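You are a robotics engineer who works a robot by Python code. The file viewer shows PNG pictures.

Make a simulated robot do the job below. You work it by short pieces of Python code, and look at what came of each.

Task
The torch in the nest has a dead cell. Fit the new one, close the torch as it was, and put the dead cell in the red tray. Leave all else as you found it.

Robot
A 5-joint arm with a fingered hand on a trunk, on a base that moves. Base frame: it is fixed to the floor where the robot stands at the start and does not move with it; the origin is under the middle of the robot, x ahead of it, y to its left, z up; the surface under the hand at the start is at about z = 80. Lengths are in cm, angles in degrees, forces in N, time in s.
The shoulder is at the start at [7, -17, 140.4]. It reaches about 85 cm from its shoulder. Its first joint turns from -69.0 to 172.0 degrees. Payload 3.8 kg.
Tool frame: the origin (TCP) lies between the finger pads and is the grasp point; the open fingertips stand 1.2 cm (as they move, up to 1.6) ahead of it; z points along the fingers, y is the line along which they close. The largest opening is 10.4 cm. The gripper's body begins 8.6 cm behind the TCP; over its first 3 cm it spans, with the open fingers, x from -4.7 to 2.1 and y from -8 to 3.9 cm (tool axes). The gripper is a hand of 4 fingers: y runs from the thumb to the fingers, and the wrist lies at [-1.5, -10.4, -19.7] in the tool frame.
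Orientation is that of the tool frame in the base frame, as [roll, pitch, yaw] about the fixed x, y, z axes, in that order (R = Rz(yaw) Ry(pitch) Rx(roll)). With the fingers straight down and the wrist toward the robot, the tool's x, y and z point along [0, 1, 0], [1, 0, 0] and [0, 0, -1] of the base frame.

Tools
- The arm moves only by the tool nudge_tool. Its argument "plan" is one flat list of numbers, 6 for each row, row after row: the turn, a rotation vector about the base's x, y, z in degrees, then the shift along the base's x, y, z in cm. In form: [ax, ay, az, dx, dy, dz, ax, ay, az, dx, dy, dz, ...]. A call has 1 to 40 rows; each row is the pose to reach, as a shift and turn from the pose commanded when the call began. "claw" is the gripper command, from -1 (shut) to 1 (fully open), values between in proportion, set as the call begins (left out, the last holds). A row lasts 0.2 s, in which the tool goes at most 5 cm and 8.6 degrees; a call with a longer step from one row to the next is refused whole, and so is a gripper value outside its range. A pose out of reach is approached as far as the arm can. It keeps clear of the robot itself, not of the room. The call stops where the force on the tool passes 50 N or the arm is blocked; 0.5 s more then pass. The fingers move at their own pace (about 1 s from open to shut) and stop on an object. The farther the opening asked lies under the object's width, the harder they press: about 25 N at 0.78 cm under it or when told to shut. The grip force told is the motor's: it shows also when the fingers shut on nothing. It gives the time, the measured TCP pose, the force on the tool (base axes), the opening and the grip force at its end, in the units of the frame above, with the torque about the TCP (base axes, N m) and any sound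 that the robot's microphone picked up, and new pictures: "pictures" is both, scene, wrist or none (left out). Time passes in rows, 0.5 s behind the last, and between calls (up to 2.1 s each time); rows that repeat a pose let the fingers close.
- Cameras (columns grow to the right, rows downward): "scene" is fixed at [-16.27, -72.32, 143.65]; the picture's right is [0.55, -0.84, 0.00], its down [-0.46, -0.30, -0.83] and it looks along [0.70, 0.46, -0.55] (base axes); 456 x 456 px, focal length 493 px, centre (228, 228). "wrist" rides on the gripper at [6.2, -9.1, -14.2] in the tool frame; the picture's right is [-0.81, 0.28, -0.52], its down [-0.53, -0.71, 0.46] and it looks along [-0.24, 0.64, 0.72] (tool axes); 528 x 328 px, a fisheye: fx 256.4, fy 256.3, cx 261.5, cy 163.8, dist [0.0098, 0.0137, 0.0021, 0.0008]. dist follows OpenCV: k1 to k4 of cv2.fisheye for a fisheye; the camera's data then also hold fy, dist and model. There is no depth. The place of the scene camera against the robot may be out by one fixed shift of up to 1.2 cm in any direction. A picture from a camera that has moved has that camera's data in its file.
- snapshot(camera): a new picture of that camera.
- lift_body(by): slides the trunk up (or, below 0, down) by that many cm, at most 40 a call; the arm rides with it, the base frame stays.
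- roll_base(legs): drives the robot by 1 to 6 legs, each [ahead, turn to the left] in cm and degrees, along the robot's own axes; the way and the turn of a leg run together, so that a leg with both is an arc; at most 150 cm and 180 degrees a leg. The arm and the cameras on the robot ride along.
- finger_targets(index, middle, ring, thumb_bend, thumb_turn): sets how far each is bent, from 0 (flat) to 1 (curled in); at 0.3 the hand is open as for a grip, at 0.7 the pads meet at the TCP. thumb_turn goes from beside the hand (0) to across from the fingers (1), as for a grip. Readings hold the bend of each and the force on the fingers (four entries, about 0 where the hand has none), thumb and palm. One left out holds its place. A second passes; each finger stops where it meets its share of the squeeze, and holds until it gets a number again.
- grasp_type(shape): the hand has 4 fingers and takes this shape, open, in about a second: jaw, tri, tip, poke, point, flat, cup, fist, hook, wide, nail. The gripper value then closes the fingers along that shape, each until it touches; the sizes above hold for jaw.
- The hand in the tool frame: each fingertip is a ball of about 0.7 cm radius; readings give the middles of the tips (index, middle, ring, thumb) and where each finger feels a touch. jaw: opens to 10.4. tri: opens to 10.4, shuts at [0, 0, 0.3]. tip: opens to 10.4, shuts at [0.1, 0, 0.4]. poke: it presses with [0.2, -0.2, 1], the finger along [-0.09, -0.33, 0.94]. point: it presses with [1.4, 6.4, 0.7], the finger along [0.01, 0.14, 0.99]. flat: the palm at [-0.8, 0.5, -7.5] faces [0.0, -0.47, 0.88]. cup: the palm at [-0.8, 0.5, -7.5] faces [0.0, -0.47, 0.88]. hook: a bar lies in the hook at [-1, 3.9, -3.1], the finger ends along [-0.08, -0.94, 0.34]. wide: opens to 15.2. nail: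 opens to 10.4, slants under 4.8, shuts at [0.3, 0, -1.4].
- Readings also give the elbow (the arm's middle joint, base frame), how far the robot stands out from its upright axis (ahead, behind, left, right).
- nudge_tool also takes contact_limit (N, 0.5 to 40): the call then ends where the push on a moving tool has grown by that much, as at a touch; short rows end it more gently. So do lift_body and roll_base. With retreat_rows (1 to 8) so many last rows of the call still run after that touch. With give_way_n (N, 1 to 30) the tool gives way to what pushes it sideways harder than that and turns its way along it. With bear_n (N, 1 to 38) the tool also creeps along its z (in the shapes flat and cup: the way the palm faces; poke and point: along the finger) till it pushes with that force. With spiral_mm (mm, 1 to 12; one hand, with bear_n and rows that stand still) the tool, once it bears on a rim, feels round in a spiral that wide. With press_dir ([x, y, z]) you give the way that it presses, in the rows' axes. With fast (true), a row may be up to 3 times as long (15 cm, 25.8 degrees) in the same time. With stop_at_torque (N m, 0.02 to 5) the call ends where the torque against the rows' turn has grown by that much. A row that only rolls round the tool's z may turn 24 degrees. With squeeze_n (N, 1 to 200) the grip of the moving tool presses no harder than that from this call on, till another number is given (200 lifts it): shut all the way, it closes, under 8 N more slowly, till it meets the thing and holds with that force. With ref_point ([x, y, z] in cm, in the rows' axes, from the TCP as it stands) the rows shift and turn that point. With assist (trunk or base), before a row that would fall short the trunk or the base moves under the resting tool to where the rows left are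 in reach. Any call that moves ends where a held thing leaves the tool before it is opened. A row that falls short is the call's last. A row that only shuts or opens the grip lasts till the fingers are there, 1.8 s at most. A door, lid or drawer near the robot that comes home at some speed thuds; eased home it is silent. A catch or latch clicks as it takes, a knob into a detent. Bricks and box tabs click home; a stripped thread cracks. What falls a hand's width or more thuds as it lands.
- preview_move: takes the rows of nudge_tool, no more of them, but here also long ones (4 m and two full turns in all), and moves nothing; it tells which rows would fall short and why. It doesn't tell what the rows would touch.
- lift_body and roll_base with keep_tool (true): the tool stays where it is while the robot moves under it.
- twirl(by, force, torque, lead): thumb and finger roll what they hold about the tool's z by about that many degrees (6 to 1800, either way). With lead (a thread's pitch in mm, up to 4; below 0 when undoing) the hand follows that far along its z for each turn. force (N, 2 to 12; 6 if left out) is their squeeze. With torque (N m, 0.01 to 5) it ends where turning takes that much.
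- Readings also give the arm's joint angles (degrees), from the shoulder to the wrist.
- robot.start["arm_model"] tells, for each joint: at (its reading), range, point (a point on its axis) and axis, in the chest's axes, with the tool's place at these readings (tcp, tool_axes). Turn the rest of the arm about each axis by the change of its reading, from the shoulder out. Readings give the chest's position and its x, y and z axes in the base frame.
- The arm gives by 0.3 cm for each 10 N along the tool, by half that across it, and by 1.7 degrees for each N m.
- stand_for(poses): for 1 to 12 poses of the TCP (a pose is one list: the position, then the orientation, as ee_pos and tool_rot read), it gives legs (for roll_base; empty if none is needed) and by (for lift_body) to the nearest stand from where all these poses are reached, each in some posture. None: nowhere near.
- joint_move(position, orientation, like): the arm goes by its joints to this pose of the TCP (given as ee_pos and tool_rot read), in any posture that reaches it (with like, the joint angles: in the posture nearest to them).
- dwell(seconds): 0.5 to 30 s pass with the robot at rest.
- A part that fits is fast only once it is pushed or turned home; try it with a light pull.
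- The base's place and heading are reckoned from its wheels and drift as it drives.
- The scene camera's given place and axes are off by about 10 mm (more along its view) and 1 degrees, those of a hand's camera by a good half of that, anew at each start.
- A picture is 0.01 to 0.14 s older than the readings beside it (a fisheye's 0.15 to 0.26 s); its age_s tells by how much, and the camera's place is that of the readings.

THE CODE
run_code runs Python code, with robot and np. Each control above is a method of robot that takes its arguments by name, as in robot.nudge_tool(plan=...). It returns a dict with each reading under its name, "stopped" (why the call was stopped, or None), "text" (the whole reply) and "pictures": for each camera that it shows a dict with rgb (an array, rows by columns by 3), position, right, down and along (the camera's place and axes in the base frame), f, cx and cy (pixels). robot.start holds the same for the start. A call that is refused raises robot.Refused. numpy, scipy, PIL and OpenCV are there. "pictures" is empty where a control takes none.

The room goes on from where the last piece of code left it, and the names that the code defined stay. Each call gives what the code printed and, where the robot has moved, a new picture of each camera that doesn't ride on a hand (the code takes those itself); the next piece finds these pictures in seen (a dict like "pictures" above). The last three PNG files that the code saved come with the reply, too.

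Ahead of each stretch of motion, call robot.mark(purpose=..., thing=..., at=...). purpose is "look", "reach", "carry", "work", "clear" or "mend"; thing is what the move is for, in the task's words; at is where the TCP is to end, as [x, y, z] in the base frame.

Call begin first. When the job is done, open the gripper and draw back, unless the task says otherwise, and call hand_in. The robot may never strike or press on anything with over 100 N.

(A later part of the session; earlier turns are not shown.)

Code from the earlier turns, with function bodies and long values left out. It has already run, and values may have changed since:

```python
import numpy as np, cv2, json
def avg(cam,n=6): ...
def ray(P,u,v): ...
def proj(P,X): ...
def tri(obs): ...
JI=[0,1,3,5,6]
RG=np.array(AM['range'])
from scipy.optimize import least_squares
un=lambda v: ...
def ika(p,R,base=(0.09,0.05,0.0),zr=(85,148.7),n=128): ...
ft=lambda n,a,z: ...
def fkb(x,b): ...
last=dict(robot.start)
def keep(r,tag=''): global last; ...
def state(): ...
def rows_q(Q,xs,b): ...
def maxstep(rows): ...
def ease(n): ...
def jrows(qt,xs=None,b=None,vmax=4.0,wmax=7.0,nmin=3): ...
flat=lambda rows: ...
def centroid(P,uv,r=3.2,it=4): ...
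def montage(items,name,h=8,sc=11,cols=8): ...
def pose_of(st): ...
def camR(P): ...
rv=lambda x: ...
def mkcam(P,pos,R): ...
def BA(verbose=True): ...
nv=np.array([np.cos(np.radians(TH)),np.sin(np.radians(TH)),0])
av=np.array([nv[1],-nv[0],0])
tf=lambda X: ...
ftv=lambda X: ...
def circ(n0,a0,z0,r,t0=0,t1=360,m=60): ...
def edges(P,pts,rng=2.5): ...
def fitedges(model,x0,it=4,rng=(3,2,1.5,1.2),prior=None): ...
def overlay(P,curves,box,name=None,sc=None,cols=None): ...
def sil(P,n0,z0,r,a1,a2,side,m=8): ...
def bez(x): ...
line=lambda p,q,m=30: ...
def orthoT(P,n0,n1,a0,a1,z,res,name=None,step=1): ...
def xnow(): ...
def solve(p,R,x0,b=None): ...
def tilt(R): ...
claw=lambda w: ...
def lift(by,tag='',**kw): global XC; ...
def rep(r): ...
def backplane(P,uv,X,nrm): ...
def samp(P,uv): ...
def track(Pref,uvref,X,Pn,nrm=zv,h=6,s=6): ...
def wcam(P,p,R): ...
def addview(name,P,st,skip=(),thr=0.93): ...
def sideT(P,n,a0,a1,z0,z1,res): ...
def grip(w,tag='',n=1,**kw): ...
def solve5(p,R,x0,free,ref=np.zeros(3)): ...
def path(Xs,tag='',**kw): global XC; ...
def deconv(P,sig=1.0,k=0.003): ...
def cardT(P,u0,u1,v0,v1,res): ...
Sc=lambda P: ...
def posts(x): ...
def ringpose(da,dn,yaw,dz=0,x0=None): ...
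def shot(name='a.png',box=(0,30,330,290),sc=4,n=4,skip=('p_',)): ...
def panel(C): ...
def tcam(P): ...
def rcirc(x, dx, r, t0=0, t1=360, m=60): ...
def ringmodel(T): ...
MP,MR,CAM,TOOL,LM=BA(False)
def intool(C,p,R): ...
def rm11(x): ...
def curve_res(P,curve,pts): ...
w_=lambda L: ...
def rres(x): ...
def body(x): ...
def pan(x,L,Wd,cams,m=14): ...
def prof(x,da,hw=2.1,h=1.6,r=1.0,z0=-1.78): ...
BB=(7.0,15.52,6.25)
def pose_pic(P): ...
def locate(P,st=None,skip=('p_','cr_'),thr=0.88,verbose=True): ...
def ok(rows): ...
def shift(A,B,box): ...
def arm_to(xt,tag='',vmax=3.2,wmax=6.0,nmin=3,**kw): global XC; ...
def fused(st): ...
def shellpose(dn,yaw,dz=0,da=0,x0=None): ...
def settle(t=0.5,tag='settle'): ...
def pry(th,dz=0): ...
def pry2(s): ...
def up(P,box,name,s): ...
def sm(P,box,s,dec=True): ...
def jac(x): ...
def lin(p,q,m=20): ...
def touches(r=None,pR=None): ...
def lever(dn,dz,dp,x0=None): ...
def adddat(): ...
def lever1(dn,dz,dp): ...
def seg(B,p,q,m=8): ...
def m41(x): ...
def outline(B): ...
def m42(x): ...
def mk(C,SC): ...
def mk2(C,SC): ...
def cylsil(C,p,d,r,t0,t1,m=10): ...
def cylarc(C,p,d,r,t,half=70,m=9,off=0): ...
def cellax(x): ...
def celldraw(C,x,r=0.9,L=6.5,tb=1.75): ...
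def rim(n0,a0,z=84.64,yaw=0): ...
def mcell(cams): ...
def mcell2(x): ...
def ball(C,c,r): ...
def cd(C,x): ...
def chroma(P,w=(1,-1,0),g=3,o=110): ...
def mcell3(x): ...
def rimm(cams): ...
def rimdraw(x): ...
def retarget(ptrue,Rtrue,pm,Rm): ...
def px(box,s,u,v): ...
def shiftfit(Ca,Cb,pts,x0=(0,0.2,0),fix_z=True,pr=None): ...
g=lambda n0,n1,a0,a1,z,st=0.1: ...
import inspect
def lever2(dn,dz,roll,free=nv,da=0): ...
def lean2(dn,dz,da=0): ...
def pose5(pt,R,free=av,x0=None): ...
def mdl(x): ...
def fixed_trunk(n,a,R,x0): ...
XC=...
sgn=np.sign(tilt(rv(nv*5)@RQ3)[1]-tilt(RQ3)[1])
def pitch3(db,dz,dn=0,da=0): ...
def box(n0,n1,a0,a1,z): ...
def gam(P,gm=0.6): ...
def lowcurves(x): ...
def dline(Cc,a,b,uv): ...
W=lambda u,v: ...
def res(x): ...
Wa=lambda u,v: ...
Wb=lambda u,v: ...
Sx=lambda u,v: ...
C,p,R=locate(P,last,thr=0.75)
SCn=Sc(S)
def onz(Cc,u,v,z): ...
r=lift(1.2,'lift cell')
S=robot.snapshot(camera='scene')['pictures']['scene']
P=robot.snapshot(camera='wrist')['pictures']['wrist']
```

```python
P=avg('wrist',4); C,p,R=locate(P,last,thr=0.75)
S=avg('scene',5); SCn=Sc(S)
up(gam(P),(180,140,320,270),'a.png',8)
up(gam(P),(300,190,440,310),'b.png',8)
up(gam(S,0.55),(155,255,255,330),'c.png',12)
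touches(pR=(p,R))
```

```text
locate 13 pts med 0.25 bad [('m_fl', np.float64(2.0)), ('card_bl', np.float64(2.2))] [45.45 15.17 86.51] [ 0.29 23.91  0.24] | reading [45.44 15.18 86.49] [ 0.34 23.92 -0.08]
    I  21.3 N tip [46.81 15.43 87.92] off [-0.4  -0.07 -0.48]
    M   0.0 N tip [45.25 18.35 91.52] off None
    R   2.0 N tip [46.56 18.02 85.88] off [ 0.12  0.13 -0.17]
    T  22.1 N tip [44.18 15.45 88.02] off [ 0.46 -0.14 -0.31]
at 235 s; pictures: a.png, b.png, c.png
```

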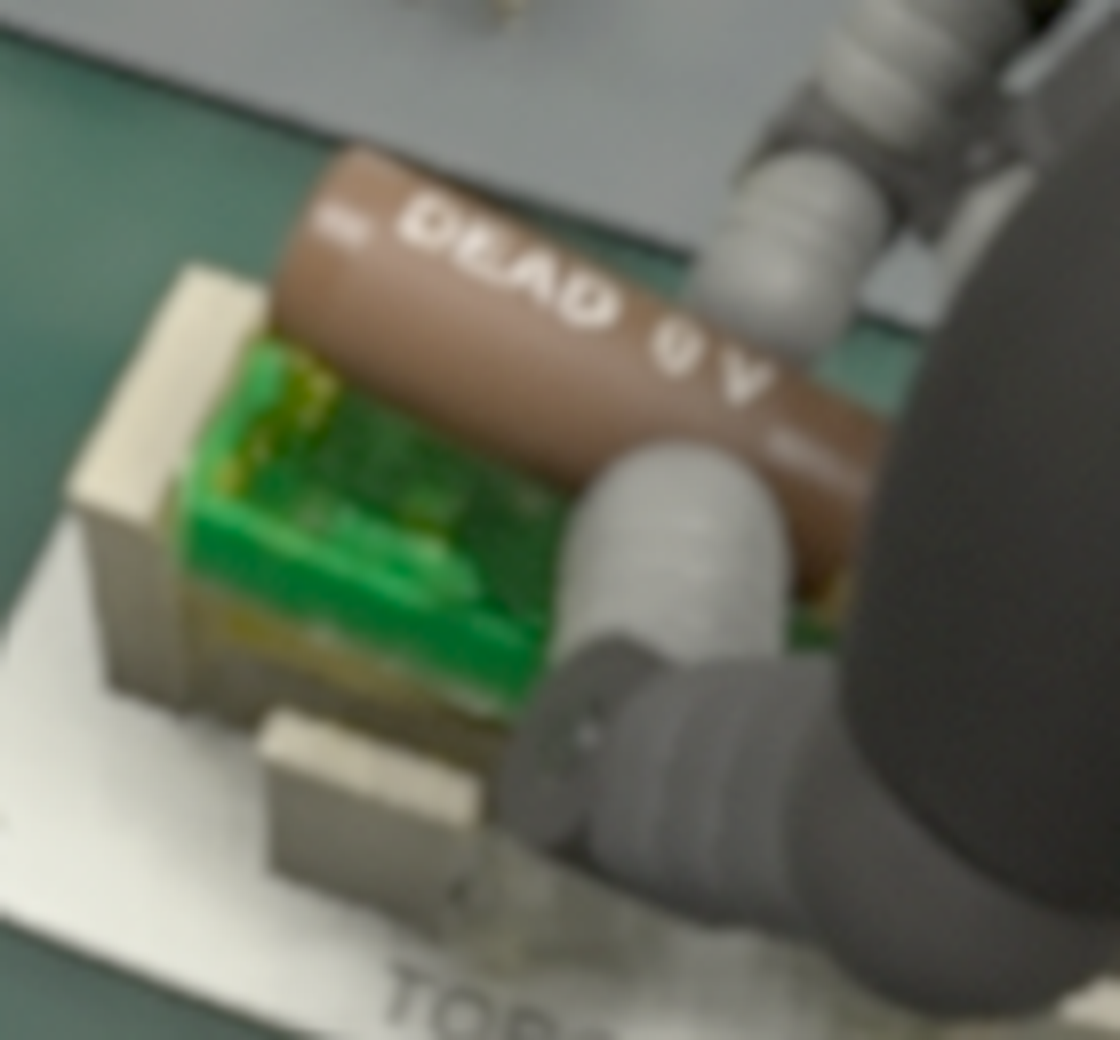

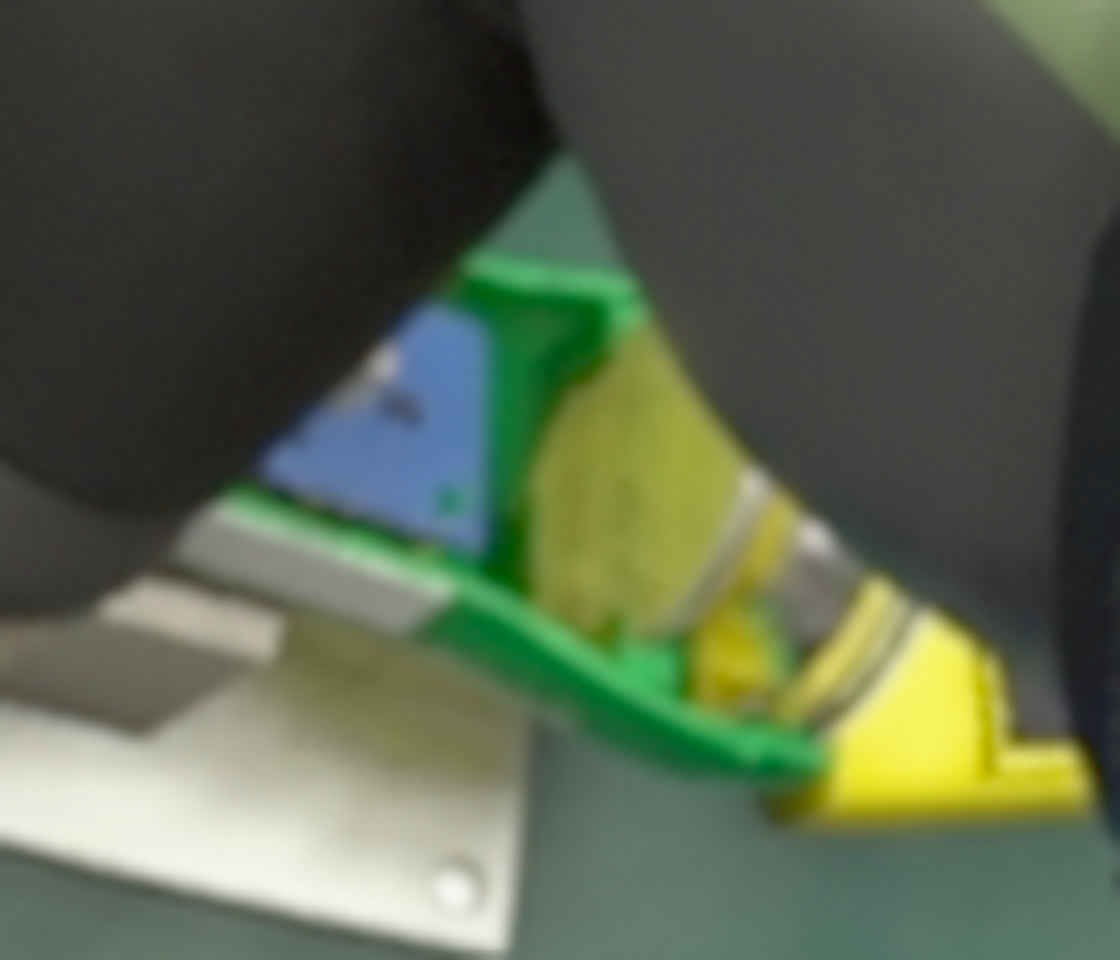

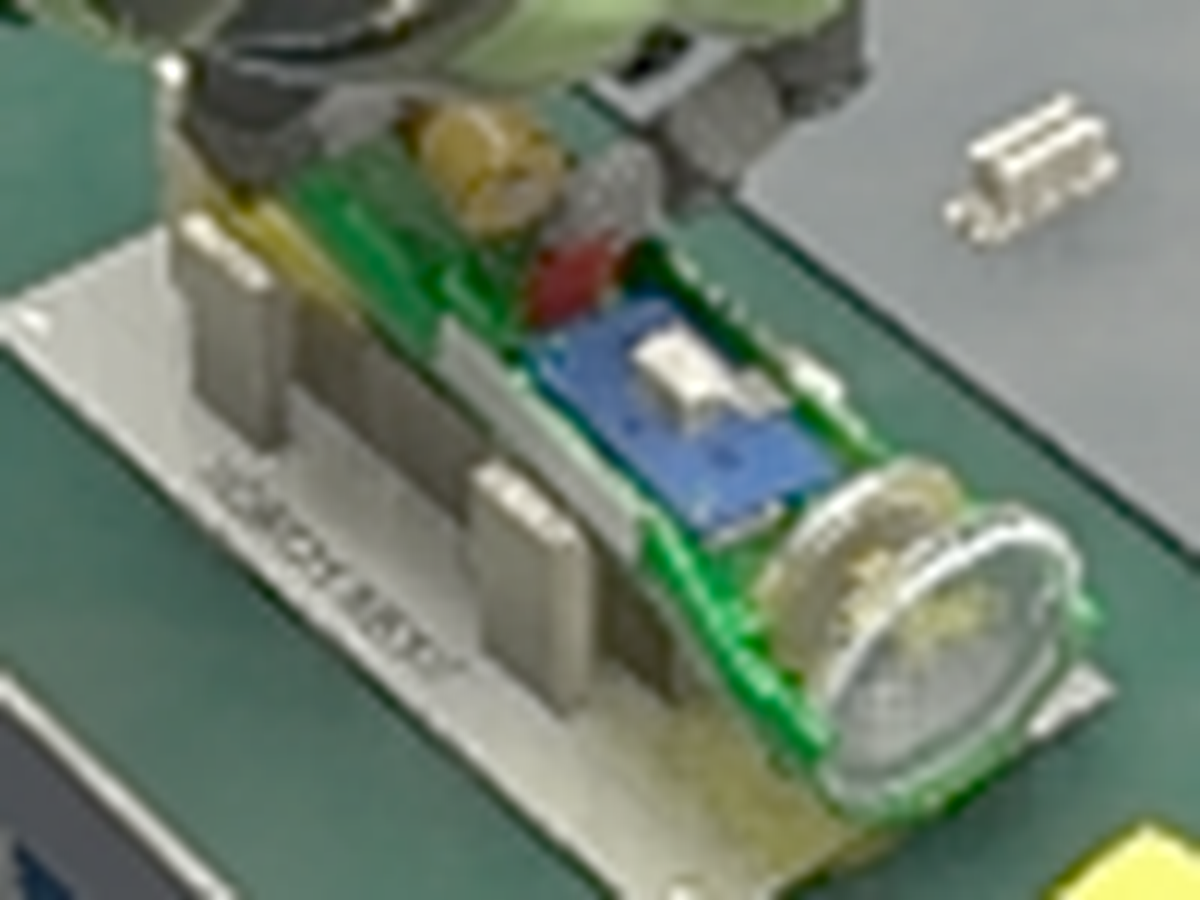

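```python
for nm,w,s_ in [('label ft',Wb(457,592),Sx(645,515)),('label fb',Wb(408,635),Sx(635,562)),('front rim',Wb(828,757),Sx(825,745)),('chip',Wb(400,407),Sx(727,460)),('pcb nf corner',Wb(484,557),Sx(702,537)),('pcb ff corner',Wb(490,325),Sx(843,473))]:
    X,e=tri([(C,*w),(SCn,*s_)]); print(nm,tf(X),np.round(e,2))
# near rim as a line: the plane from the scene view cut by wrist rays
def plane(Cc,uv1,uv2):
    o,d1=ray(Cc,*uv1); _,d2=ray(Cc,*uv2); return o,un(np.cross(d1,d2))
o,nn=plane(SCn,Sx(455,320),Sx(645,515))
for w in (Wa(185,497),Wa(540,655),Wb(240,512),Wb(457,592)):
    ow,d=ray(C,*w); print(tf(ow+d*((o-ow)@nn)/(d@nn)))
print('tail corner on a=11.15:',[ (z,onz(C,*Wa(185,497),z).round(2)) for z in (84.6,85.2,85.8,86.2)])
```

```text
label ft [43.67 23.21 85.25] [0.01 0.01]
label fb [43.51 23.16 84.39] [0.03 0.03]
front rim [43.12 27.95 84.65] [0.02 0.02]
chip [45.68 22.61 84.76] [0.02 0.02]
pcb nf corner [44.33 23.69 84.78] [0.02 0.02]
pcb ff corner [47.05 23.66 84.47] [0. 0.]
[43.69 11.46 87.09]
[43.6  14.61 86.75]
[43.71 20.83 85.59]
[43.56 23.1  85.48]
tail corner on a=11.15: [(84.6, array([44.96, 10.8 , 84.6 ])), (85.2, array([44.66, 10.96, 85.2 ])), (85.8, array([44.35, 11.12, 85.8 ])), (86.2, array([44.14, 11.22, 86.2 ]))]
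at 235 s; pictures: none, as the robot has not moved
```

```python
robot.mark(purpose='mend',thing='torch lower shell',at=ft(45.2,14.85,86.0).round(1).tolist())
pc_,Rc=fkb(XC,BB); p0=tf(pc_)
Xs=[pose5(p0+np.array(d),Rc)[0] for d in ([-0.15,-0.05,-0.2],[-0.22,-0.2,-0.42],[-0.25,-0.35,-0.5])]
print(tilt(fkb(Xs[-1],BB)[1]),ok(rows_q(Xs,XC,BB)))
r=path(Xs,'lower shell'); touches()
P=avg('wrist',3); up(gam(P),(130,100,440,320),'b.png',4)
S=avg('scene',4); up(gam(S,0.55),(155,255,255,330),'c.png',12)
```

```text
[-0.91 23.87  0.07] (True, 'every row is in reach')
[lower shell] t=235.8 stop=None cmd [45.17 14.97 86.  ] [-0.91 23.87  0.07] meas [45.11 15.01 86.04] [-0.71 24.05 -0.02] F(n,a,z) [-0.12 -0.8  -0.3 ] T [ 0.    0.   -0.01] w 1.14 gf 21.9 chest 138.52
     tips [[0.34, 1.35, -1.4], [-0.88, -0.22, -5.87], [-2.74, 0.71, -0.63], [0.35, -1.28, -1.49]] ff [21.3, 0.1, 0.1, 0.0, 22.0, 0.0] {'touch': [[0.22, 0.96, -1.03], None, None, [0.3, -0.78, -1.23]], "joints allow a turn about the tool's z of": [10.0, 0.0]}
    I  21.3 N tip [46.44 15.27 87.48] off [-0.39 -0.04 -0.39]
    M   0.1 N tip [44.82 18.2  91.04] off None
    R   0.1 N tip [45.82 17.77 85.51] off None
    T  22.0 N tip [43.81 15.29 87.53] off [ 0.5  -0.06 -0.25]
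at 236 s; pictures: scene, b.png, c.png
```

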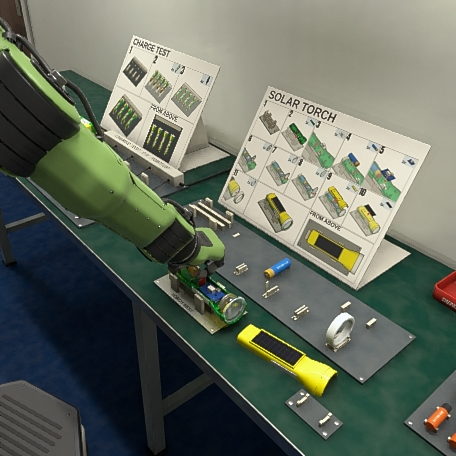

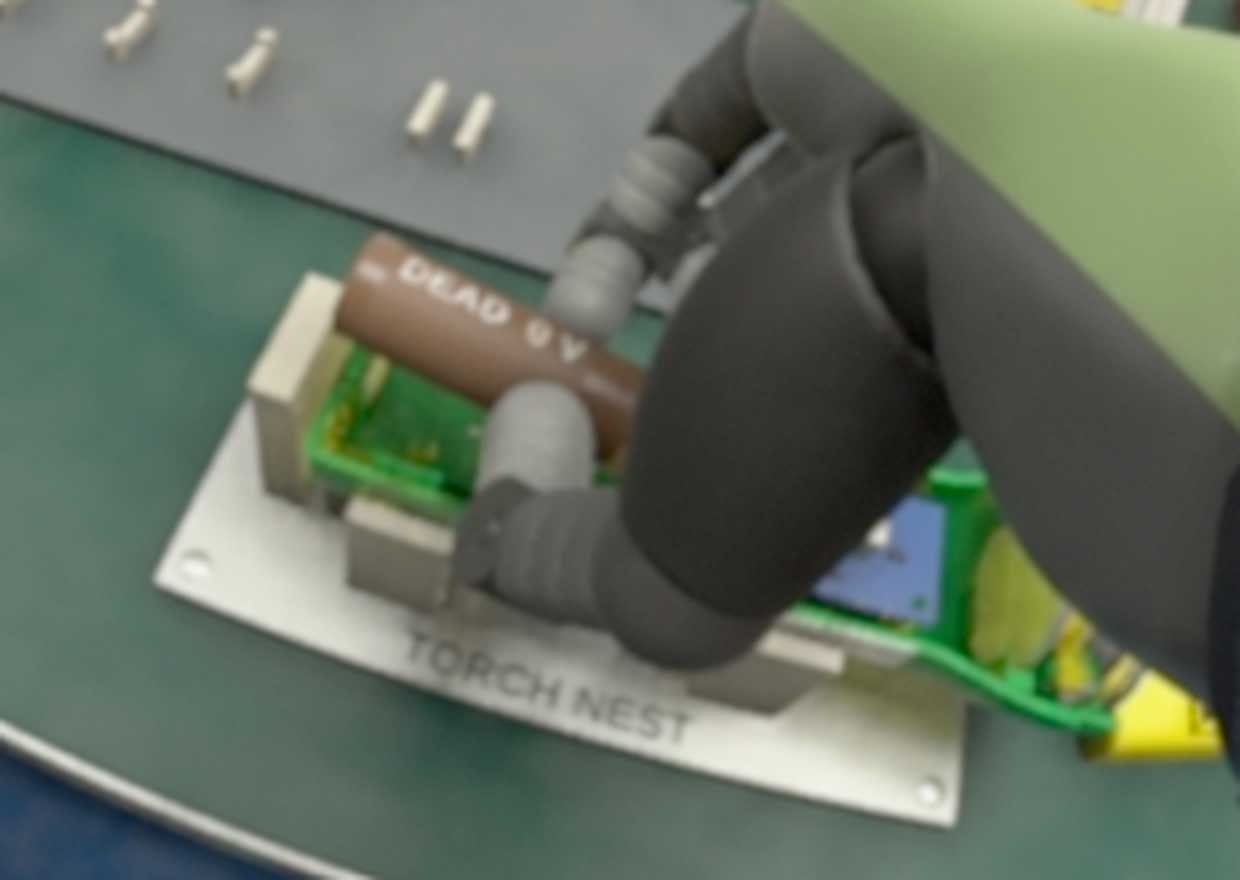

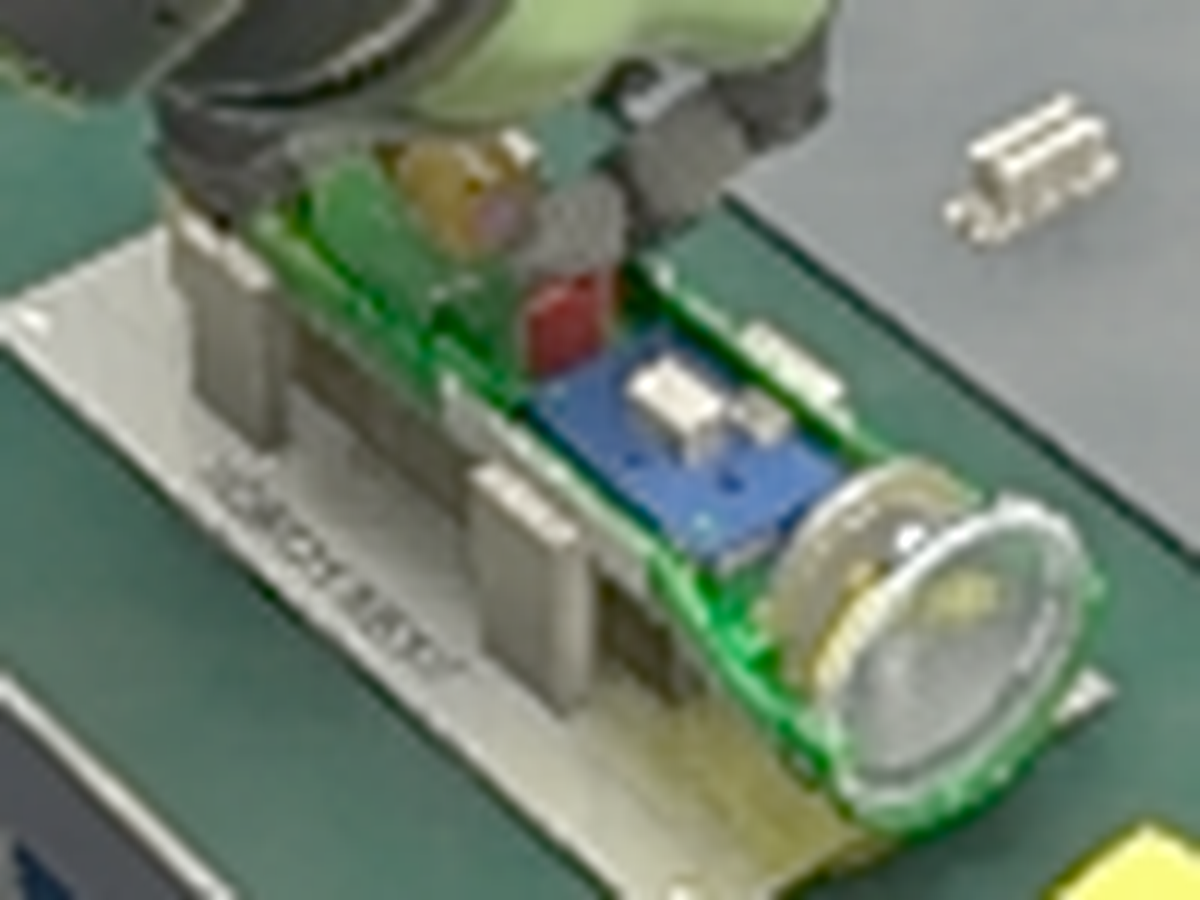

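```python
robot.mark(purpose='carry',thing='dead cell',at=ft(45.1,15.0,90).round(1).tolist())
r=lift(4.0,'cell up'); touches()
r=keep(robot.finger_targets(ring=0.0),'ring flat'); rep(r); touches(); print(r['bend'])
P=avg('wrist',6); C,p,R=locate(P,last,thr=0.75); up(gam(P,0.8),(100,40,460,328),'b.png',3.4)
S=avg('scene',10); SCn=Sc(S); up(gam(S,0.7),(145,220,275,330),'c.png',9)
```

```text
[cell up] t=236.9 stop=None cmd [45.17 14.97 90.  ] [-0.91 23.87  0.07] meas [45.11 15.03 89.84] [-0.85 24.03  0.03] F(n,a,z) [-0.56 -0.15 -0.4 ] T [-0.02 -0.01 -0.01] w 1.14 gf 21.5 chest 142.49
     tips [[0.34, 1.35, -1.4], [-0.88, -0.22, -5.87], [-2.74, 0.71, -0.63], [0.35, -1.28, -1.49]] ff [21.3, 0.0, 0.0, 0.0, 22.0, 0.0] {'touch': [[0.22, 0.84, -1.02], None, None, [0.3, -0.8, -1.14]]}
    I  21.3 N tip [46.43 15.3  91.28] off [-0.5  -0.05 -0.4 ]
    M   0.0 N tip [44.8  18.23 94.84] off None
    R   0.0 N tip [45.81 17.8  89.31] off None
    T  22.0 N tip [43.8  15.32 91.33] off [ 0.49 -0.1  -0.33]
[ring flat] t=238.2 stop=None cmd [45.17 14.97 90.  ] [-0.91 23.87  0.07] meas [45.09 15.   89.91] [-0.82 23.98  0.07] F(n,a,z) [ 0.15  0.17 -0.6 ] T [-0.   -0.01  0.01] w 1.05 gf 28.1 chest 142.49
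     tips [[0.31, 1.73, -1.21], [-0.88, -0.22, -5.87], [-2.92, 5.84, 0.03], [0.47, -0.79, -1.52]] ff [28.4, 0.0, 0.0, 0.1, 28.3, 0.0] {'mean force': [0.15, 0.07, -0.33], 'touch': [[0.18, 1.31, -0.82], None, None, [0.18, -0.3, -1.17]]}
    I  28.4 N tip [46.8  15.21 91.16] off [-0.41 -0.04 -0.41]
    M   0.0 N tip [44.79 18.18 94.91] off None
    R   0.0 N tip [50.94 17.67 88.77] off None
    T  28.3 N tip [44.28 15.18 91.48] off [ 0.5   0.12 -0.43]
[0.72, 1.0, 0.31, 1.0, 1.0]
locate 14 pts med 0.22 bad [('m_fl', np.float64(1.3)), ('card_bl', np.float64(1.7)), ('t1', np.float64(1.2))] [45.18 14.92 89.97] [-0.9  23.99  0.25] | reading [45.13 14.87 90.03] [-0.89 24.05 -0.04]
at 238 s; pictures: scene, b.png, c.png
```

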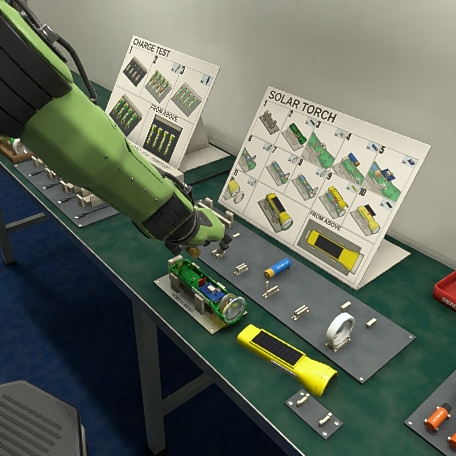

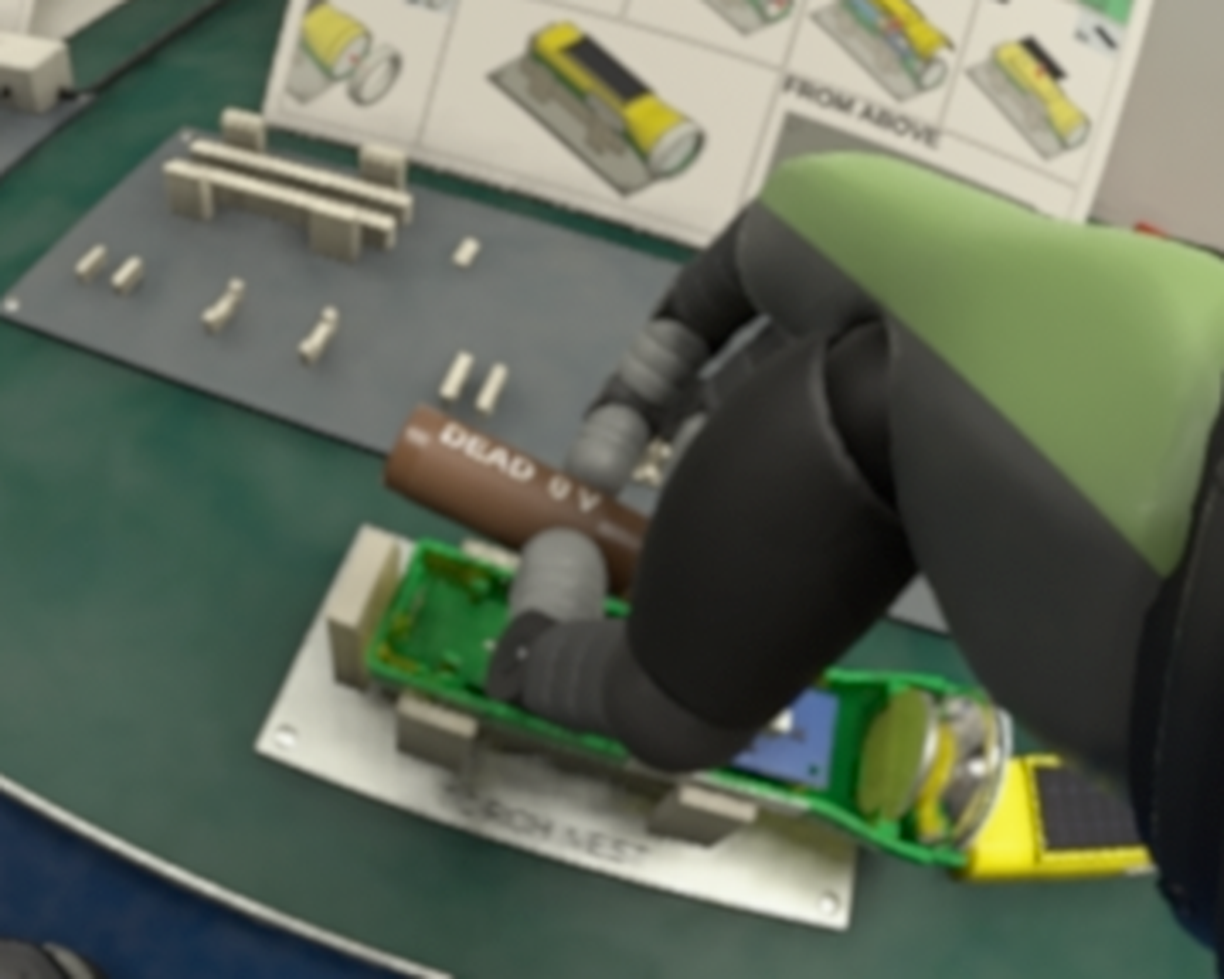

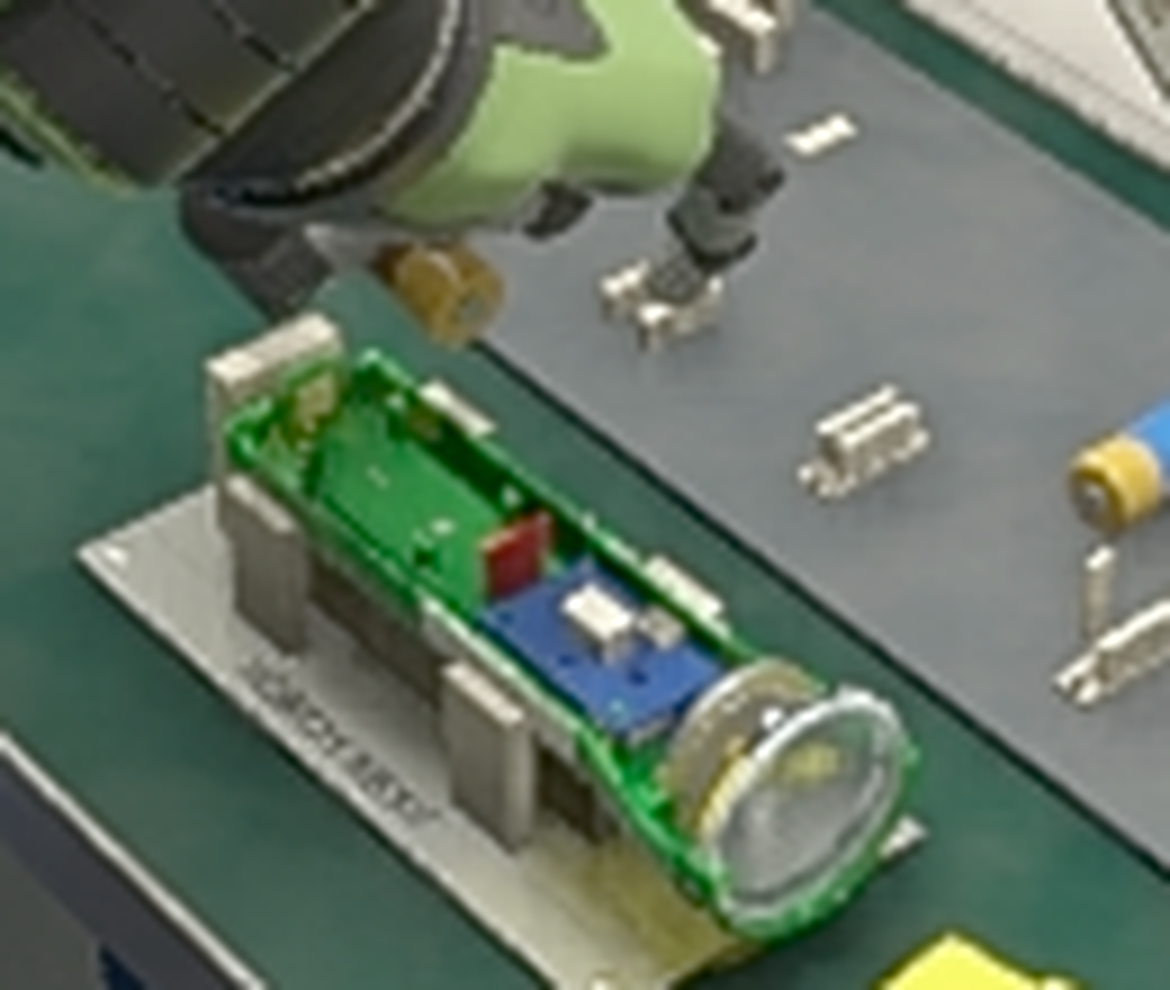

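```python
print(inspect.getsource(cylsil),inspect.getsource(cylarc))
SCE=SCn; PE=C   # views of the empty bay
pin=p+R@np.array([0.18,0.5,-1.0]); print(tf(pin))
def cellmodel(x,cams):
    pp,d=cellax(x); out=[]
    for Cc,kind in cams:
        if kind=='w': out+=[(Cc,c) for c in cylsil(Cc,pp,d,0.9,-3.1,-0.9)]+[(Cc,cylarc(Cc,pp,d,0.9,-3.25,70,12))]
        else: out+=[(Cc,c) for c in cylsil(Cc,pp,d,0.9,2.0,3.1)]
    return out
# front face centre in the scene picture
uvf=np.array([145+468/9,220+305/9])
def res(x):
    pp,d=cellax(x); v=pin-pp; r=list((v-d*(v@d))*10)
    r+=list(proj(SCn,pp+3.3*d)[0]-uvf)
    r+=list(proj(C,pp-3.25*d)[0]-np.array([100+404/3.4,40+445/3.4]))
    return r
s=least_squares(res,[45.6,14.9,91,0,-5]); print(s.x.round(2),np.round(s.fun,1))
x,e=fitedges(lambda x:cellmodel(x,[(C,'w')]),s.x,prior=lambda y:np.array(res(y))[:5]*2); print(x.round(2),e)
overlay(C,celldraw(C,x),(190,130,330,240),'a.png',8); overlay(SCn,celldraw(SCn,x),(165,230,225,275),'b.png',16)
pp,d=cellax(x); CT=(R.T@(pp-p),R.T@un(d)); print('cell in tool',CT)
up(gam(deconv(S,0.8,0.02),0.8),(275,378,350,445),'c.png',14)
```

```text
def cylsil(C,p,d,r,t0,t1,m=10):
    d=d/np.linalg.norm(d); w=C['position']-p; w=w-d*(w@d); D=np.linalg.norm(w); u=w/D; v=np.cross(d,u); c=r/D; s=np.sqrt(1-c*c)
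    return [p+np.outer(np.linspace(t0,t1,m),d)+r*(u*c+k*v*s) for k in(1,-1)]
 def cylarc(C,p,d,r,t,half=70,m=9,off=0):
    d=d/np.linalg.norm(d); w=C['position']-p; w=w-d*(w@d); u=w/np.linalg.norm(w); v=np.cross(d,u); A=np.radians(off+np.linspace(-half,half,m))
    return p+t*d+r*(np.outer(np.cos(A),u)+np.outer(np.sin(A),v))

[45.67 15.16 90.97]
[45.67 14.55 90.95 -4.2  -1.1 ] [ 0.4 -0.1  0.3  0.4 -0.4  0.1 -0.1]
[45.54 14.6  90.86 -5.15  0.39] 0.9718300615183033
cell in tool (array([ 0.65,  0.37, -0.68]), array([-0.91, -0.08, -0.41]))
at 238 s; pictures: a.png, b.png, c.png
```

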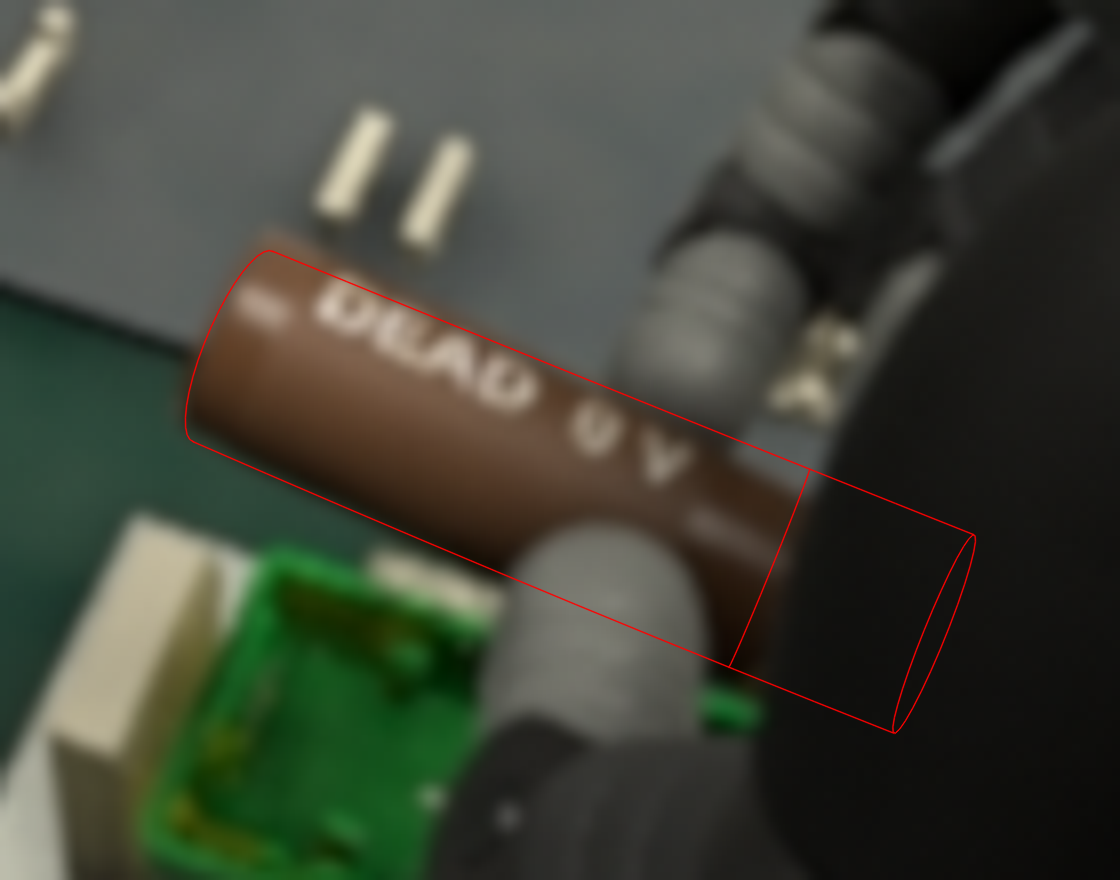

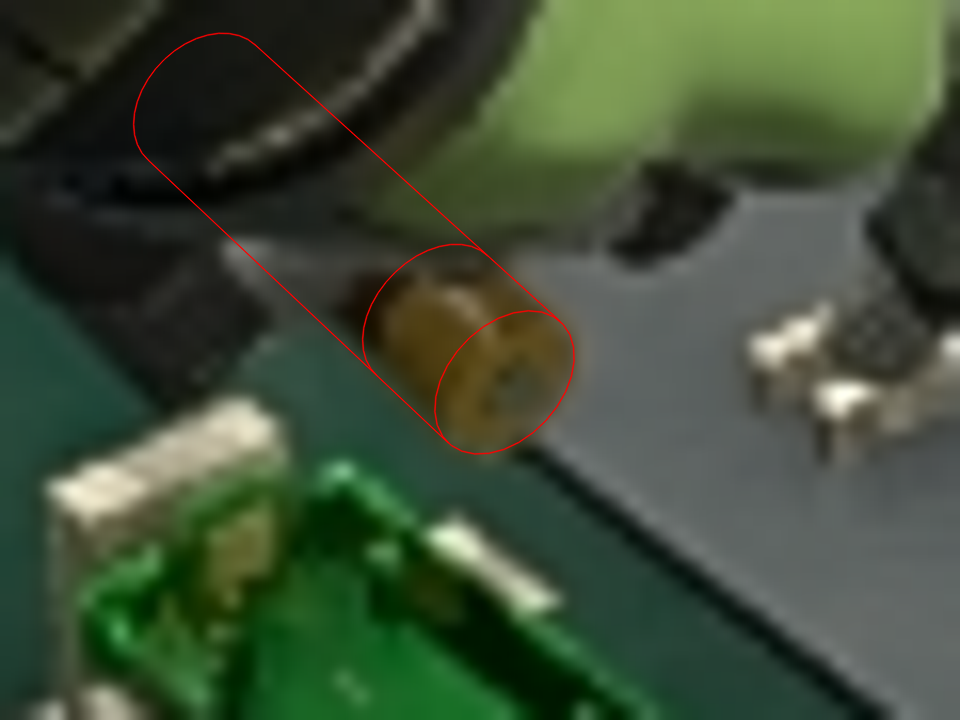

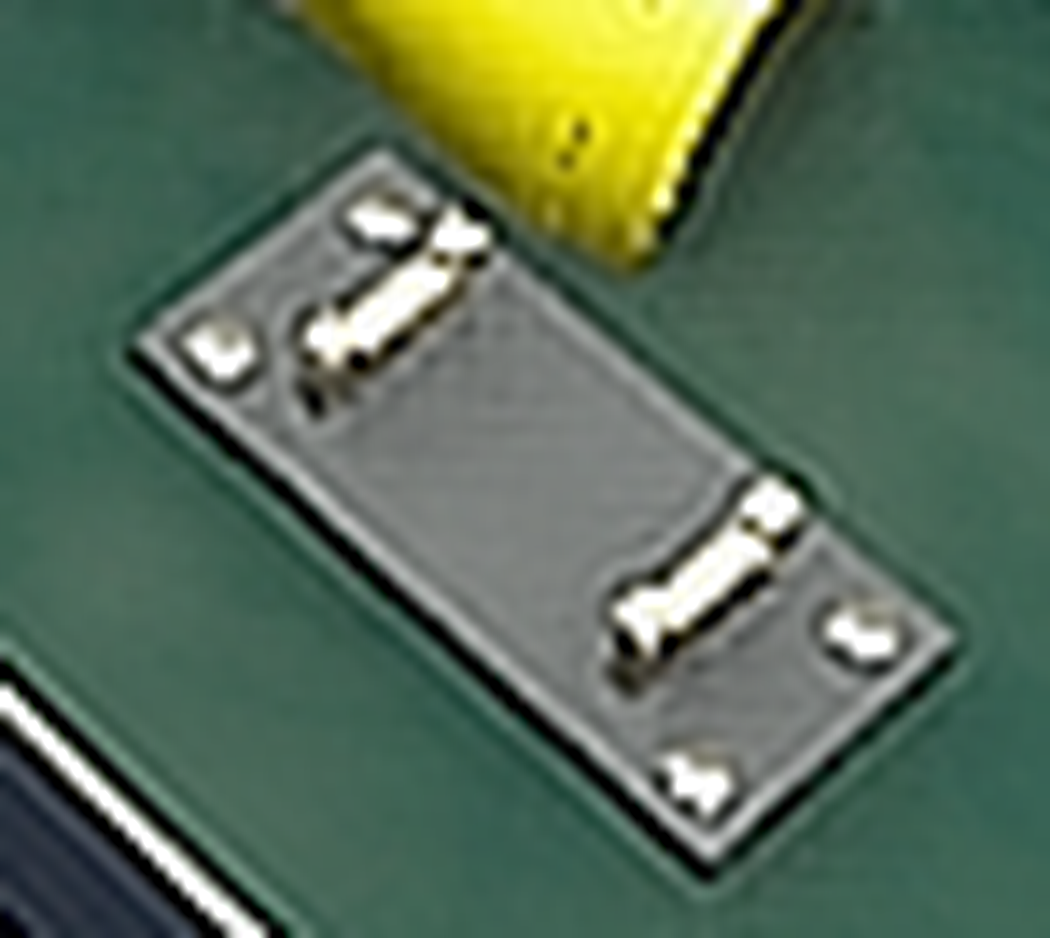

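```python
V=lambda u,v:(275+u/14,378+v/14)
cor=[onz(SCn,*V(*q),80.42) for q in ((133,343),(383,145),(955,633),(708,865))]; print(np.round(cor,2),np.mean(cor,0))
for z in (81.0,81.3,81.6,81.9):
    T=[onz(SCn,*V(*q),z) for q in ((330,343),(460,232),(638,618),(772,503))]; print(z,np.round(T,2)[:,:2].tolist(),np.mean(T,0).round(2))
for z in (80.8,81.0,81.2,81.4):
    T=[onz(SCn,*V(*q),z) for q in ((400,303),(712,578))]; print('bar',z,np.round(T,2)[:,:2].tolist(),np.mean(T,0).round(2))
print({k:tf(LM[k]).round(2).tolist() for k in ('r_v1','r_v2','r_blk','blk1','blk2','post','t1','r_sw')})
```

```text
[[41.37 44.17 80.42]
 [45.33 44.14 80.42]
 [45.36 52.02 80.42]
 [41.38 52.09 80.42]] [43.36 48.1  80.42]
81.0 [[42.63, 45.77], [44.75, 45.71], [42.62, 50.03], [44.72, 50.03]] [43.68 47.89 81.  ]
81.3 [[42.44, 45.91], [44.55, 45.84], [42.43, 50.14], [44.53, 50.14]] [43.49 48.01 81.3 ]
81.6 [[42.25, 46.04], [44.35, 45.98], [42.24, 50.25], [44.33, 50.26]] [43.29 48.13 81.6 ]
81.9 [[42.07, 46.17], [44.15, 46.11], [42.05, 50.37], [44.13, 50.37]] [43.1  48.25 81.9 ]
bar 80.8 [[43.7, 45.82], [43.69, 50.14]] [43.7  47.98 80.8 ]
bar 81.0 [[43.57, 45.91], [43.56, 50.21]] [43.57 48.06 81.  ]
bar 81.2 [[43.45, 46.0], [43.43, 50.28]] [43.44 48.14 81.2 ]
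bar 81.4 [[43.32, 46.08], [43.3, 50.36]] [43.31 48.22 81.4 ]
{'r_v1': [56.58, -0.51, 81.27], 'r_v2': [56.71, 3.73, 81.2], 'r_blk': [64.49, 6.98, 80.72], 'blk1': [64.47, 37.25, 81.58], 'blk2': [64.56, 42.83, 81.52], 'post': [56.87, 24.44, 82.62], 't1': [42.25, 14.8, 80.67], 'r_sw': [56.63, -6.36, 81.37]}
at 238 s; pictures: none, as the robot has not moved
```

```python
pp,d=cellax([45.62,14.58,90.92,-4.7,-0.3]); d=un(d); CT=(R.T@(pp-p),R.T@d)
def align(d,t):
    ax=np.cross(d,t); return rv(un(ax)*np.degrees(np.arcsin(np.linalg.norm(ax))))
VR=ft(43.36,48.11,82.2)
for ro in (-6,0,4,8,12):
    Rt=rv(av*ro)@align(d,av)@R; pt=VR-Rt@CT[0]
    sols=ika(pt,Rt,BB); print(ro,tilt(Rt).round(1),tf(pt),[(s_[0].round(0).tolist(),round(s_[1])) for s_ in sols],'ring',tf(pt+Rt@np.array([-2.92,5.84,0.03])))
print(XC, RG[JI])
```

```text
-6 [ 6.  23.9 -3.1] [42.86 48.49 81.3 ] [] ring [48.74 50.71 79.56]
0 [ 0.1 23.7 -4.4] [42.95 48.49 81.26] [] ring [48.99 50.71 80.14]
4 [-3.9 23.5 -5.2] [43.02 48.49 81.23] [] ring [49.12 50.71 80.54]
8 [-7.8 23.4 -6. ] [43.09 48.49 81.21] [] ring [49.22 50.71 80.94]
12 [-11.7  23.2  -6.8] [43.16 48.49 81.19] [] ring [49.3  50.71 81.35]
[-48.44  61.49  88.5    6.01  93.05 142.54] [[ -66.  170.]
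 [ -23.  147.]
 [   2.  144.]
 [-115.  115.]
 [-172.  172.]]
at 238 s; pictures: none, as the robot has not moved
```

```python
for nm,cen in (('rest',VR),('mat cradle',ft(56.65,1.6,82.2))):
  print(nm)
  for db in (0,-6,-12,-18,-24):
    out=[]
    for ro in (-10,-5,0,5,10,15):
        Rt=rv(av*ro)@rv(nv*db*sgn)@align(d,av)@R; pt=cen-Rt@CT[0]
        sols=ika(pt,Rt,BB); out.append((ro,[(s_[0].round(0).astype(int).tolist(),round(s_[1])) for s_ in sols][:1]))
    print('  beta',24+db,[o for o in out if o[1]])
```

```text
rest
  beta 24 []
  beta 18 [(10, [([140, 92, 19, -109, -71, 93], 6)]), (15, [([145, 91, 23, -112, -71, 91], 3)])]
  beta 12 [(-10, [([-61, 85, 8, 84, 108, 108], 5)]), (-5, [([-56, 82, 13, 77, 104, 111], 10)]), (0, [([-51, 79, 13, 75, 100, 113], 11)]), (5, [([-46, 76, 12, 75, 96, 114], 10)]), (10, [([-41, 74, 9, 77, 92, 114], 7)]), (15, [([-36, 72, 4, 80, 89, 114], 2)])]
  beta 6 [(-10, [([-63, 82, 24, 63, 102, 117], 3)]), (-5, [([-57, 79, 25, 61, 98, 118], 9)]), (0, [([-52, 76, 24, 60, 93, 119], 14)]), (5, [([-46, 72, 21, 61, 89, 120], 19)]), (10, [([-41, 70, 17, 64, 84, 121], 15)]), (15, [([-35, 67, 12, 68, 81, 121], 10)])]
  beta 0 [(-10, [([-64, 82, 33, 50, 98, 121], 2)]), (-5, [([-58, 78, 33, 48, 93, 122], 8)]), (0, [([-52, 74, 31, 48, 88, 124], 14)]), (5, [([-46, 70, 28, 50, 83, 125], 20)]), (10, [([-40, 67, 23, 53, 78, 125], 21)]), (15, [([-33, 64, 16, 58, 73, 125], 14)])]
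mat cradle
  beta 24 [(-10, [([-53, 107, 107, -7, 138, 119], 13)]), (-5, [([-49, 102, 110, -11, 131, 119], 17)]), (0, [([-46, 95, 112, -15, 123, 119], 20)]), (5, [([-42, 87, 113, -17, 114, 119], 24)]), (10, [([-39, 78, 113, -18, 104, 120], 27)]), (15, [([-35, 67, 110, -17, 91, 121], 31)])]
  beta 18 [(-10, [([-56, 113, 108, -12, 140, 120], 10)]), (-5, [([-52, 108, 111, -17, 133, 120], 14)]), (0, [([-49, 101, 114, -21, 126, 119], 17)]), (5, [([-45, 93, 116, -25, 117, 118], 21)]), (10, [([-40, 83, 117, -27, 105, 119], 26)]), (15, [([-35, 70, 115, -26, 90, 120], 29)])]
  beta 12 [(-10, [([-60, 120, 109, -17, 143, 122], 6)]), (-5, [([-56, 114, 113, -23, 137, 120], 10)]), (0, [([-52, 108, 116, -28, 129, 119], 14)]), (5, [([-47, 101, 119, -32, 120, 118], 19)]), (10, [([-42, 91, 122, -36, 109, 117], 22)]), (15, [([-36, 76, 121, -37, 93, 118], 23)])]
  beta 6 [(-10, [([-65, 127, 108, -22, 146, 123], 1)]), (-5, [([-61, 122, 113, -28, 141, 122], 5)]), (0, [([-56, 116, 118, -34, 134, 120], 10)]), (5, [([-51, 109, 122, -39, 126, 118], 15)]), (10, [([-45, 100, 125, -44, 115, 116], 19)]), (15, [([-38, 86, 127, -47, 100, 116], 17)])]
  beta 0 [(0, [([-63, 126, 117, -40, 141, 121], 3)]), (5, [([-57, 119, 122, -46, 133, 119], 9)]), (10, [([-51, 111, 127, -51, 124, 116], 15)]), (15, [([-43, 100, 131, -56, 111, 114], 13)])]
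at 238 s; pictures: none, as the robot has not moved
```

```python
Rrest=rv(av*5)@rv(nv*-19*sgn)@align(d,av)@R
pinT=CT[0]+CT[1]*((np.array([0.18,0.5,-1.0])-CT[0])@CT[1]); offa=(pinT-CT[0])@CT[1]; print(pinT,offa)
prest=VR+av*offa-Rrest@pinT
Xrest=ika(prest,Rrest,BB)[0][0]; print(Xrest.round(1),tf(prest),tilt(Rrest), 'shell head corner',onz(SCn,*V(630,270),80.1))
for s_ in np.linspace(0,1,8):
    x_=XC+(np.r_[Xrest[:5],XC[5]]-XC)*s_; print(tf(fkb(x_,BB)[0]),end=' ')
robot.mark(purpose='carry',thing='dead cell',at=prest.round(1).tolist())
r=arm_to(Xrest,'carry dead cell'); touches(); print(r['bend'])
```

```text
[ 0.17  0.4  -0.95] 0.5778227609122961
[-46.4  72.1  22.2  59.3  87.7 120.8] [43.04 48.81 81.21] [-4.2   4.53 -4.48] shell head corner [46.4  46.82 80.1 ]
[45.17 14.97 90.  ] [45.65 20.45 89.64] [45.86 25.93 90.08] [45.82 31.28 91.3 ] [45.5  36.36 93.27] [44.93 41.05 95.92] [44.1  45.23 99.17] [ 43.03  48.82 102.93] preview ok for dz [-0.25, 0]
[carry dead cell] t=241.8 stop=None cmd [44.37 44.35 98.15] [-3.62  7.76 -3.38] meas [44.37 44.35 98.15] [-3.62  7.76 -3.38] F(n,a,z) [ 0.   0.  -0.6] T [-0.02 -0.01 -0.02] w 1.0 gf 28.1 chest 142.49
     tips [[0.12, 1.72, -1.2], [-0.88, -0.22, -5.87], [-3.0, 6.73, -0.34], [0.4, -0.67, -1.54]] ff [27.9, 0.0, 0.0, 0.0, 27.9, 0.0] {'touch': [[0.28, 1.26, -0.76], None, None, [0.23, -0.27, -1.16]], 'out of reach, approached as far as the arm can': 'row 16 (row 16: the arm is stretched; short by 1.2 cm and 0.0 degrees)', "joints allow a turn about the tool's z of": [0.0, 0.0]}
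    I  27.9 N tip [46.01 44.3  99.47] off [-0.44 -0.19 -0.44]
    M   0.0 N tip [ 43.86  46.04 103.82] off None
    R   0.0 N tip [51.25 47.   98.54] off None
    T  27.9 N tip [43.59 44.2  99.68] off [ 0.43  0.09 -0.37]
[0.72, 1.0, 0.25, 1.0, 1.0]
at 242 s; pictures: scene
```

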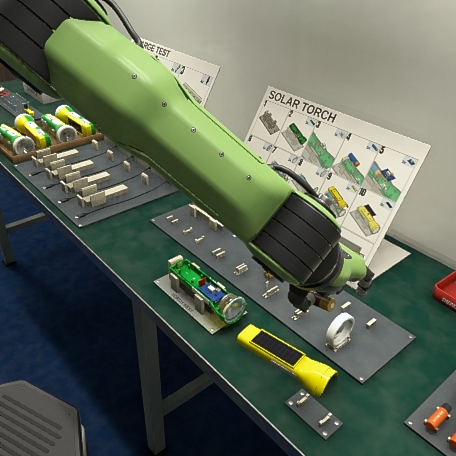

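```python
print(XC.round(1),last['joint angles'])
Rlev=align(d,av)@R
def restpose(beta,ro,dn=0,da=0):
    Rr=rv(av*ro)@rv(nv*(beta-23.7)*sgn)@Rlev; pr=VR+av*(offa+da)+nv*dn-Rr@pinT
    return ika(pr,Rr,BB)[0][0],pr,Rr
for be in (4,0,-4,-8):
    for ro in (0,4):
        X_,pr,Rr=restpose(be,ro); rows=jrows(X_,XC,BB,1.5,4,3); good=[]
        for dz in (-0.5,-0.25,0,0.25,0.5):
            R_=rows.copy(); R_[:,5]+=dz*np.minimum(1,ease(len(rows))*1.5)
            if ok(R_)[0]: good.append(dz)
        print(be,ro,X_.round(1),good,'ring z',tf(pr+Rr@np.array([-3,6.73,-0.34]))[2].round(1))
```

```text
[-46.7  70.1  34.1  49.3  88.7 142.5] [-46.7, 70.1, 0.0, 34.1, 0.0, 49.2, 88.7]
4 0 [-52.2  75.1  25.8  56.7  91.6 120.5] [-0.5, -0.25, 0] ring z 81.3
4 4 [-47.6  72.4  23.7  57.5  87.9 121.2] [-0.5, -0.25, 0] ring z 81.8
0 0 [-52.3  73.9  30.6  48.8  88.  123.1] [-0.5, -0.25, 0, 0.25] ring z 81.5
0 4 [-47.4  70.8  28.1  49.8  84.  123.9] [-0.5, -0.25, 0] ring z 81.9
-4 0 [-52.1  72.7  34.7  41.3  84.5 125.2] [-0.5, -0.25, 0] ring z 81.7
-4 4 [-46.8  69.3  31.8  42.7  80.  126.1] [-0.5, -0.25, 0] ring z 82.1
-8 0 [-51.6  71.5  38.4  34.3  80.9 127. ] [-0.5, -0.25, 0] ring z 81.9
-8 4 [-45.9  67.8  34.9  36.1  76.  128. ] [-0.5, -0.25, 0] ring z 82.3
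at 242 s; pictures: scene
```

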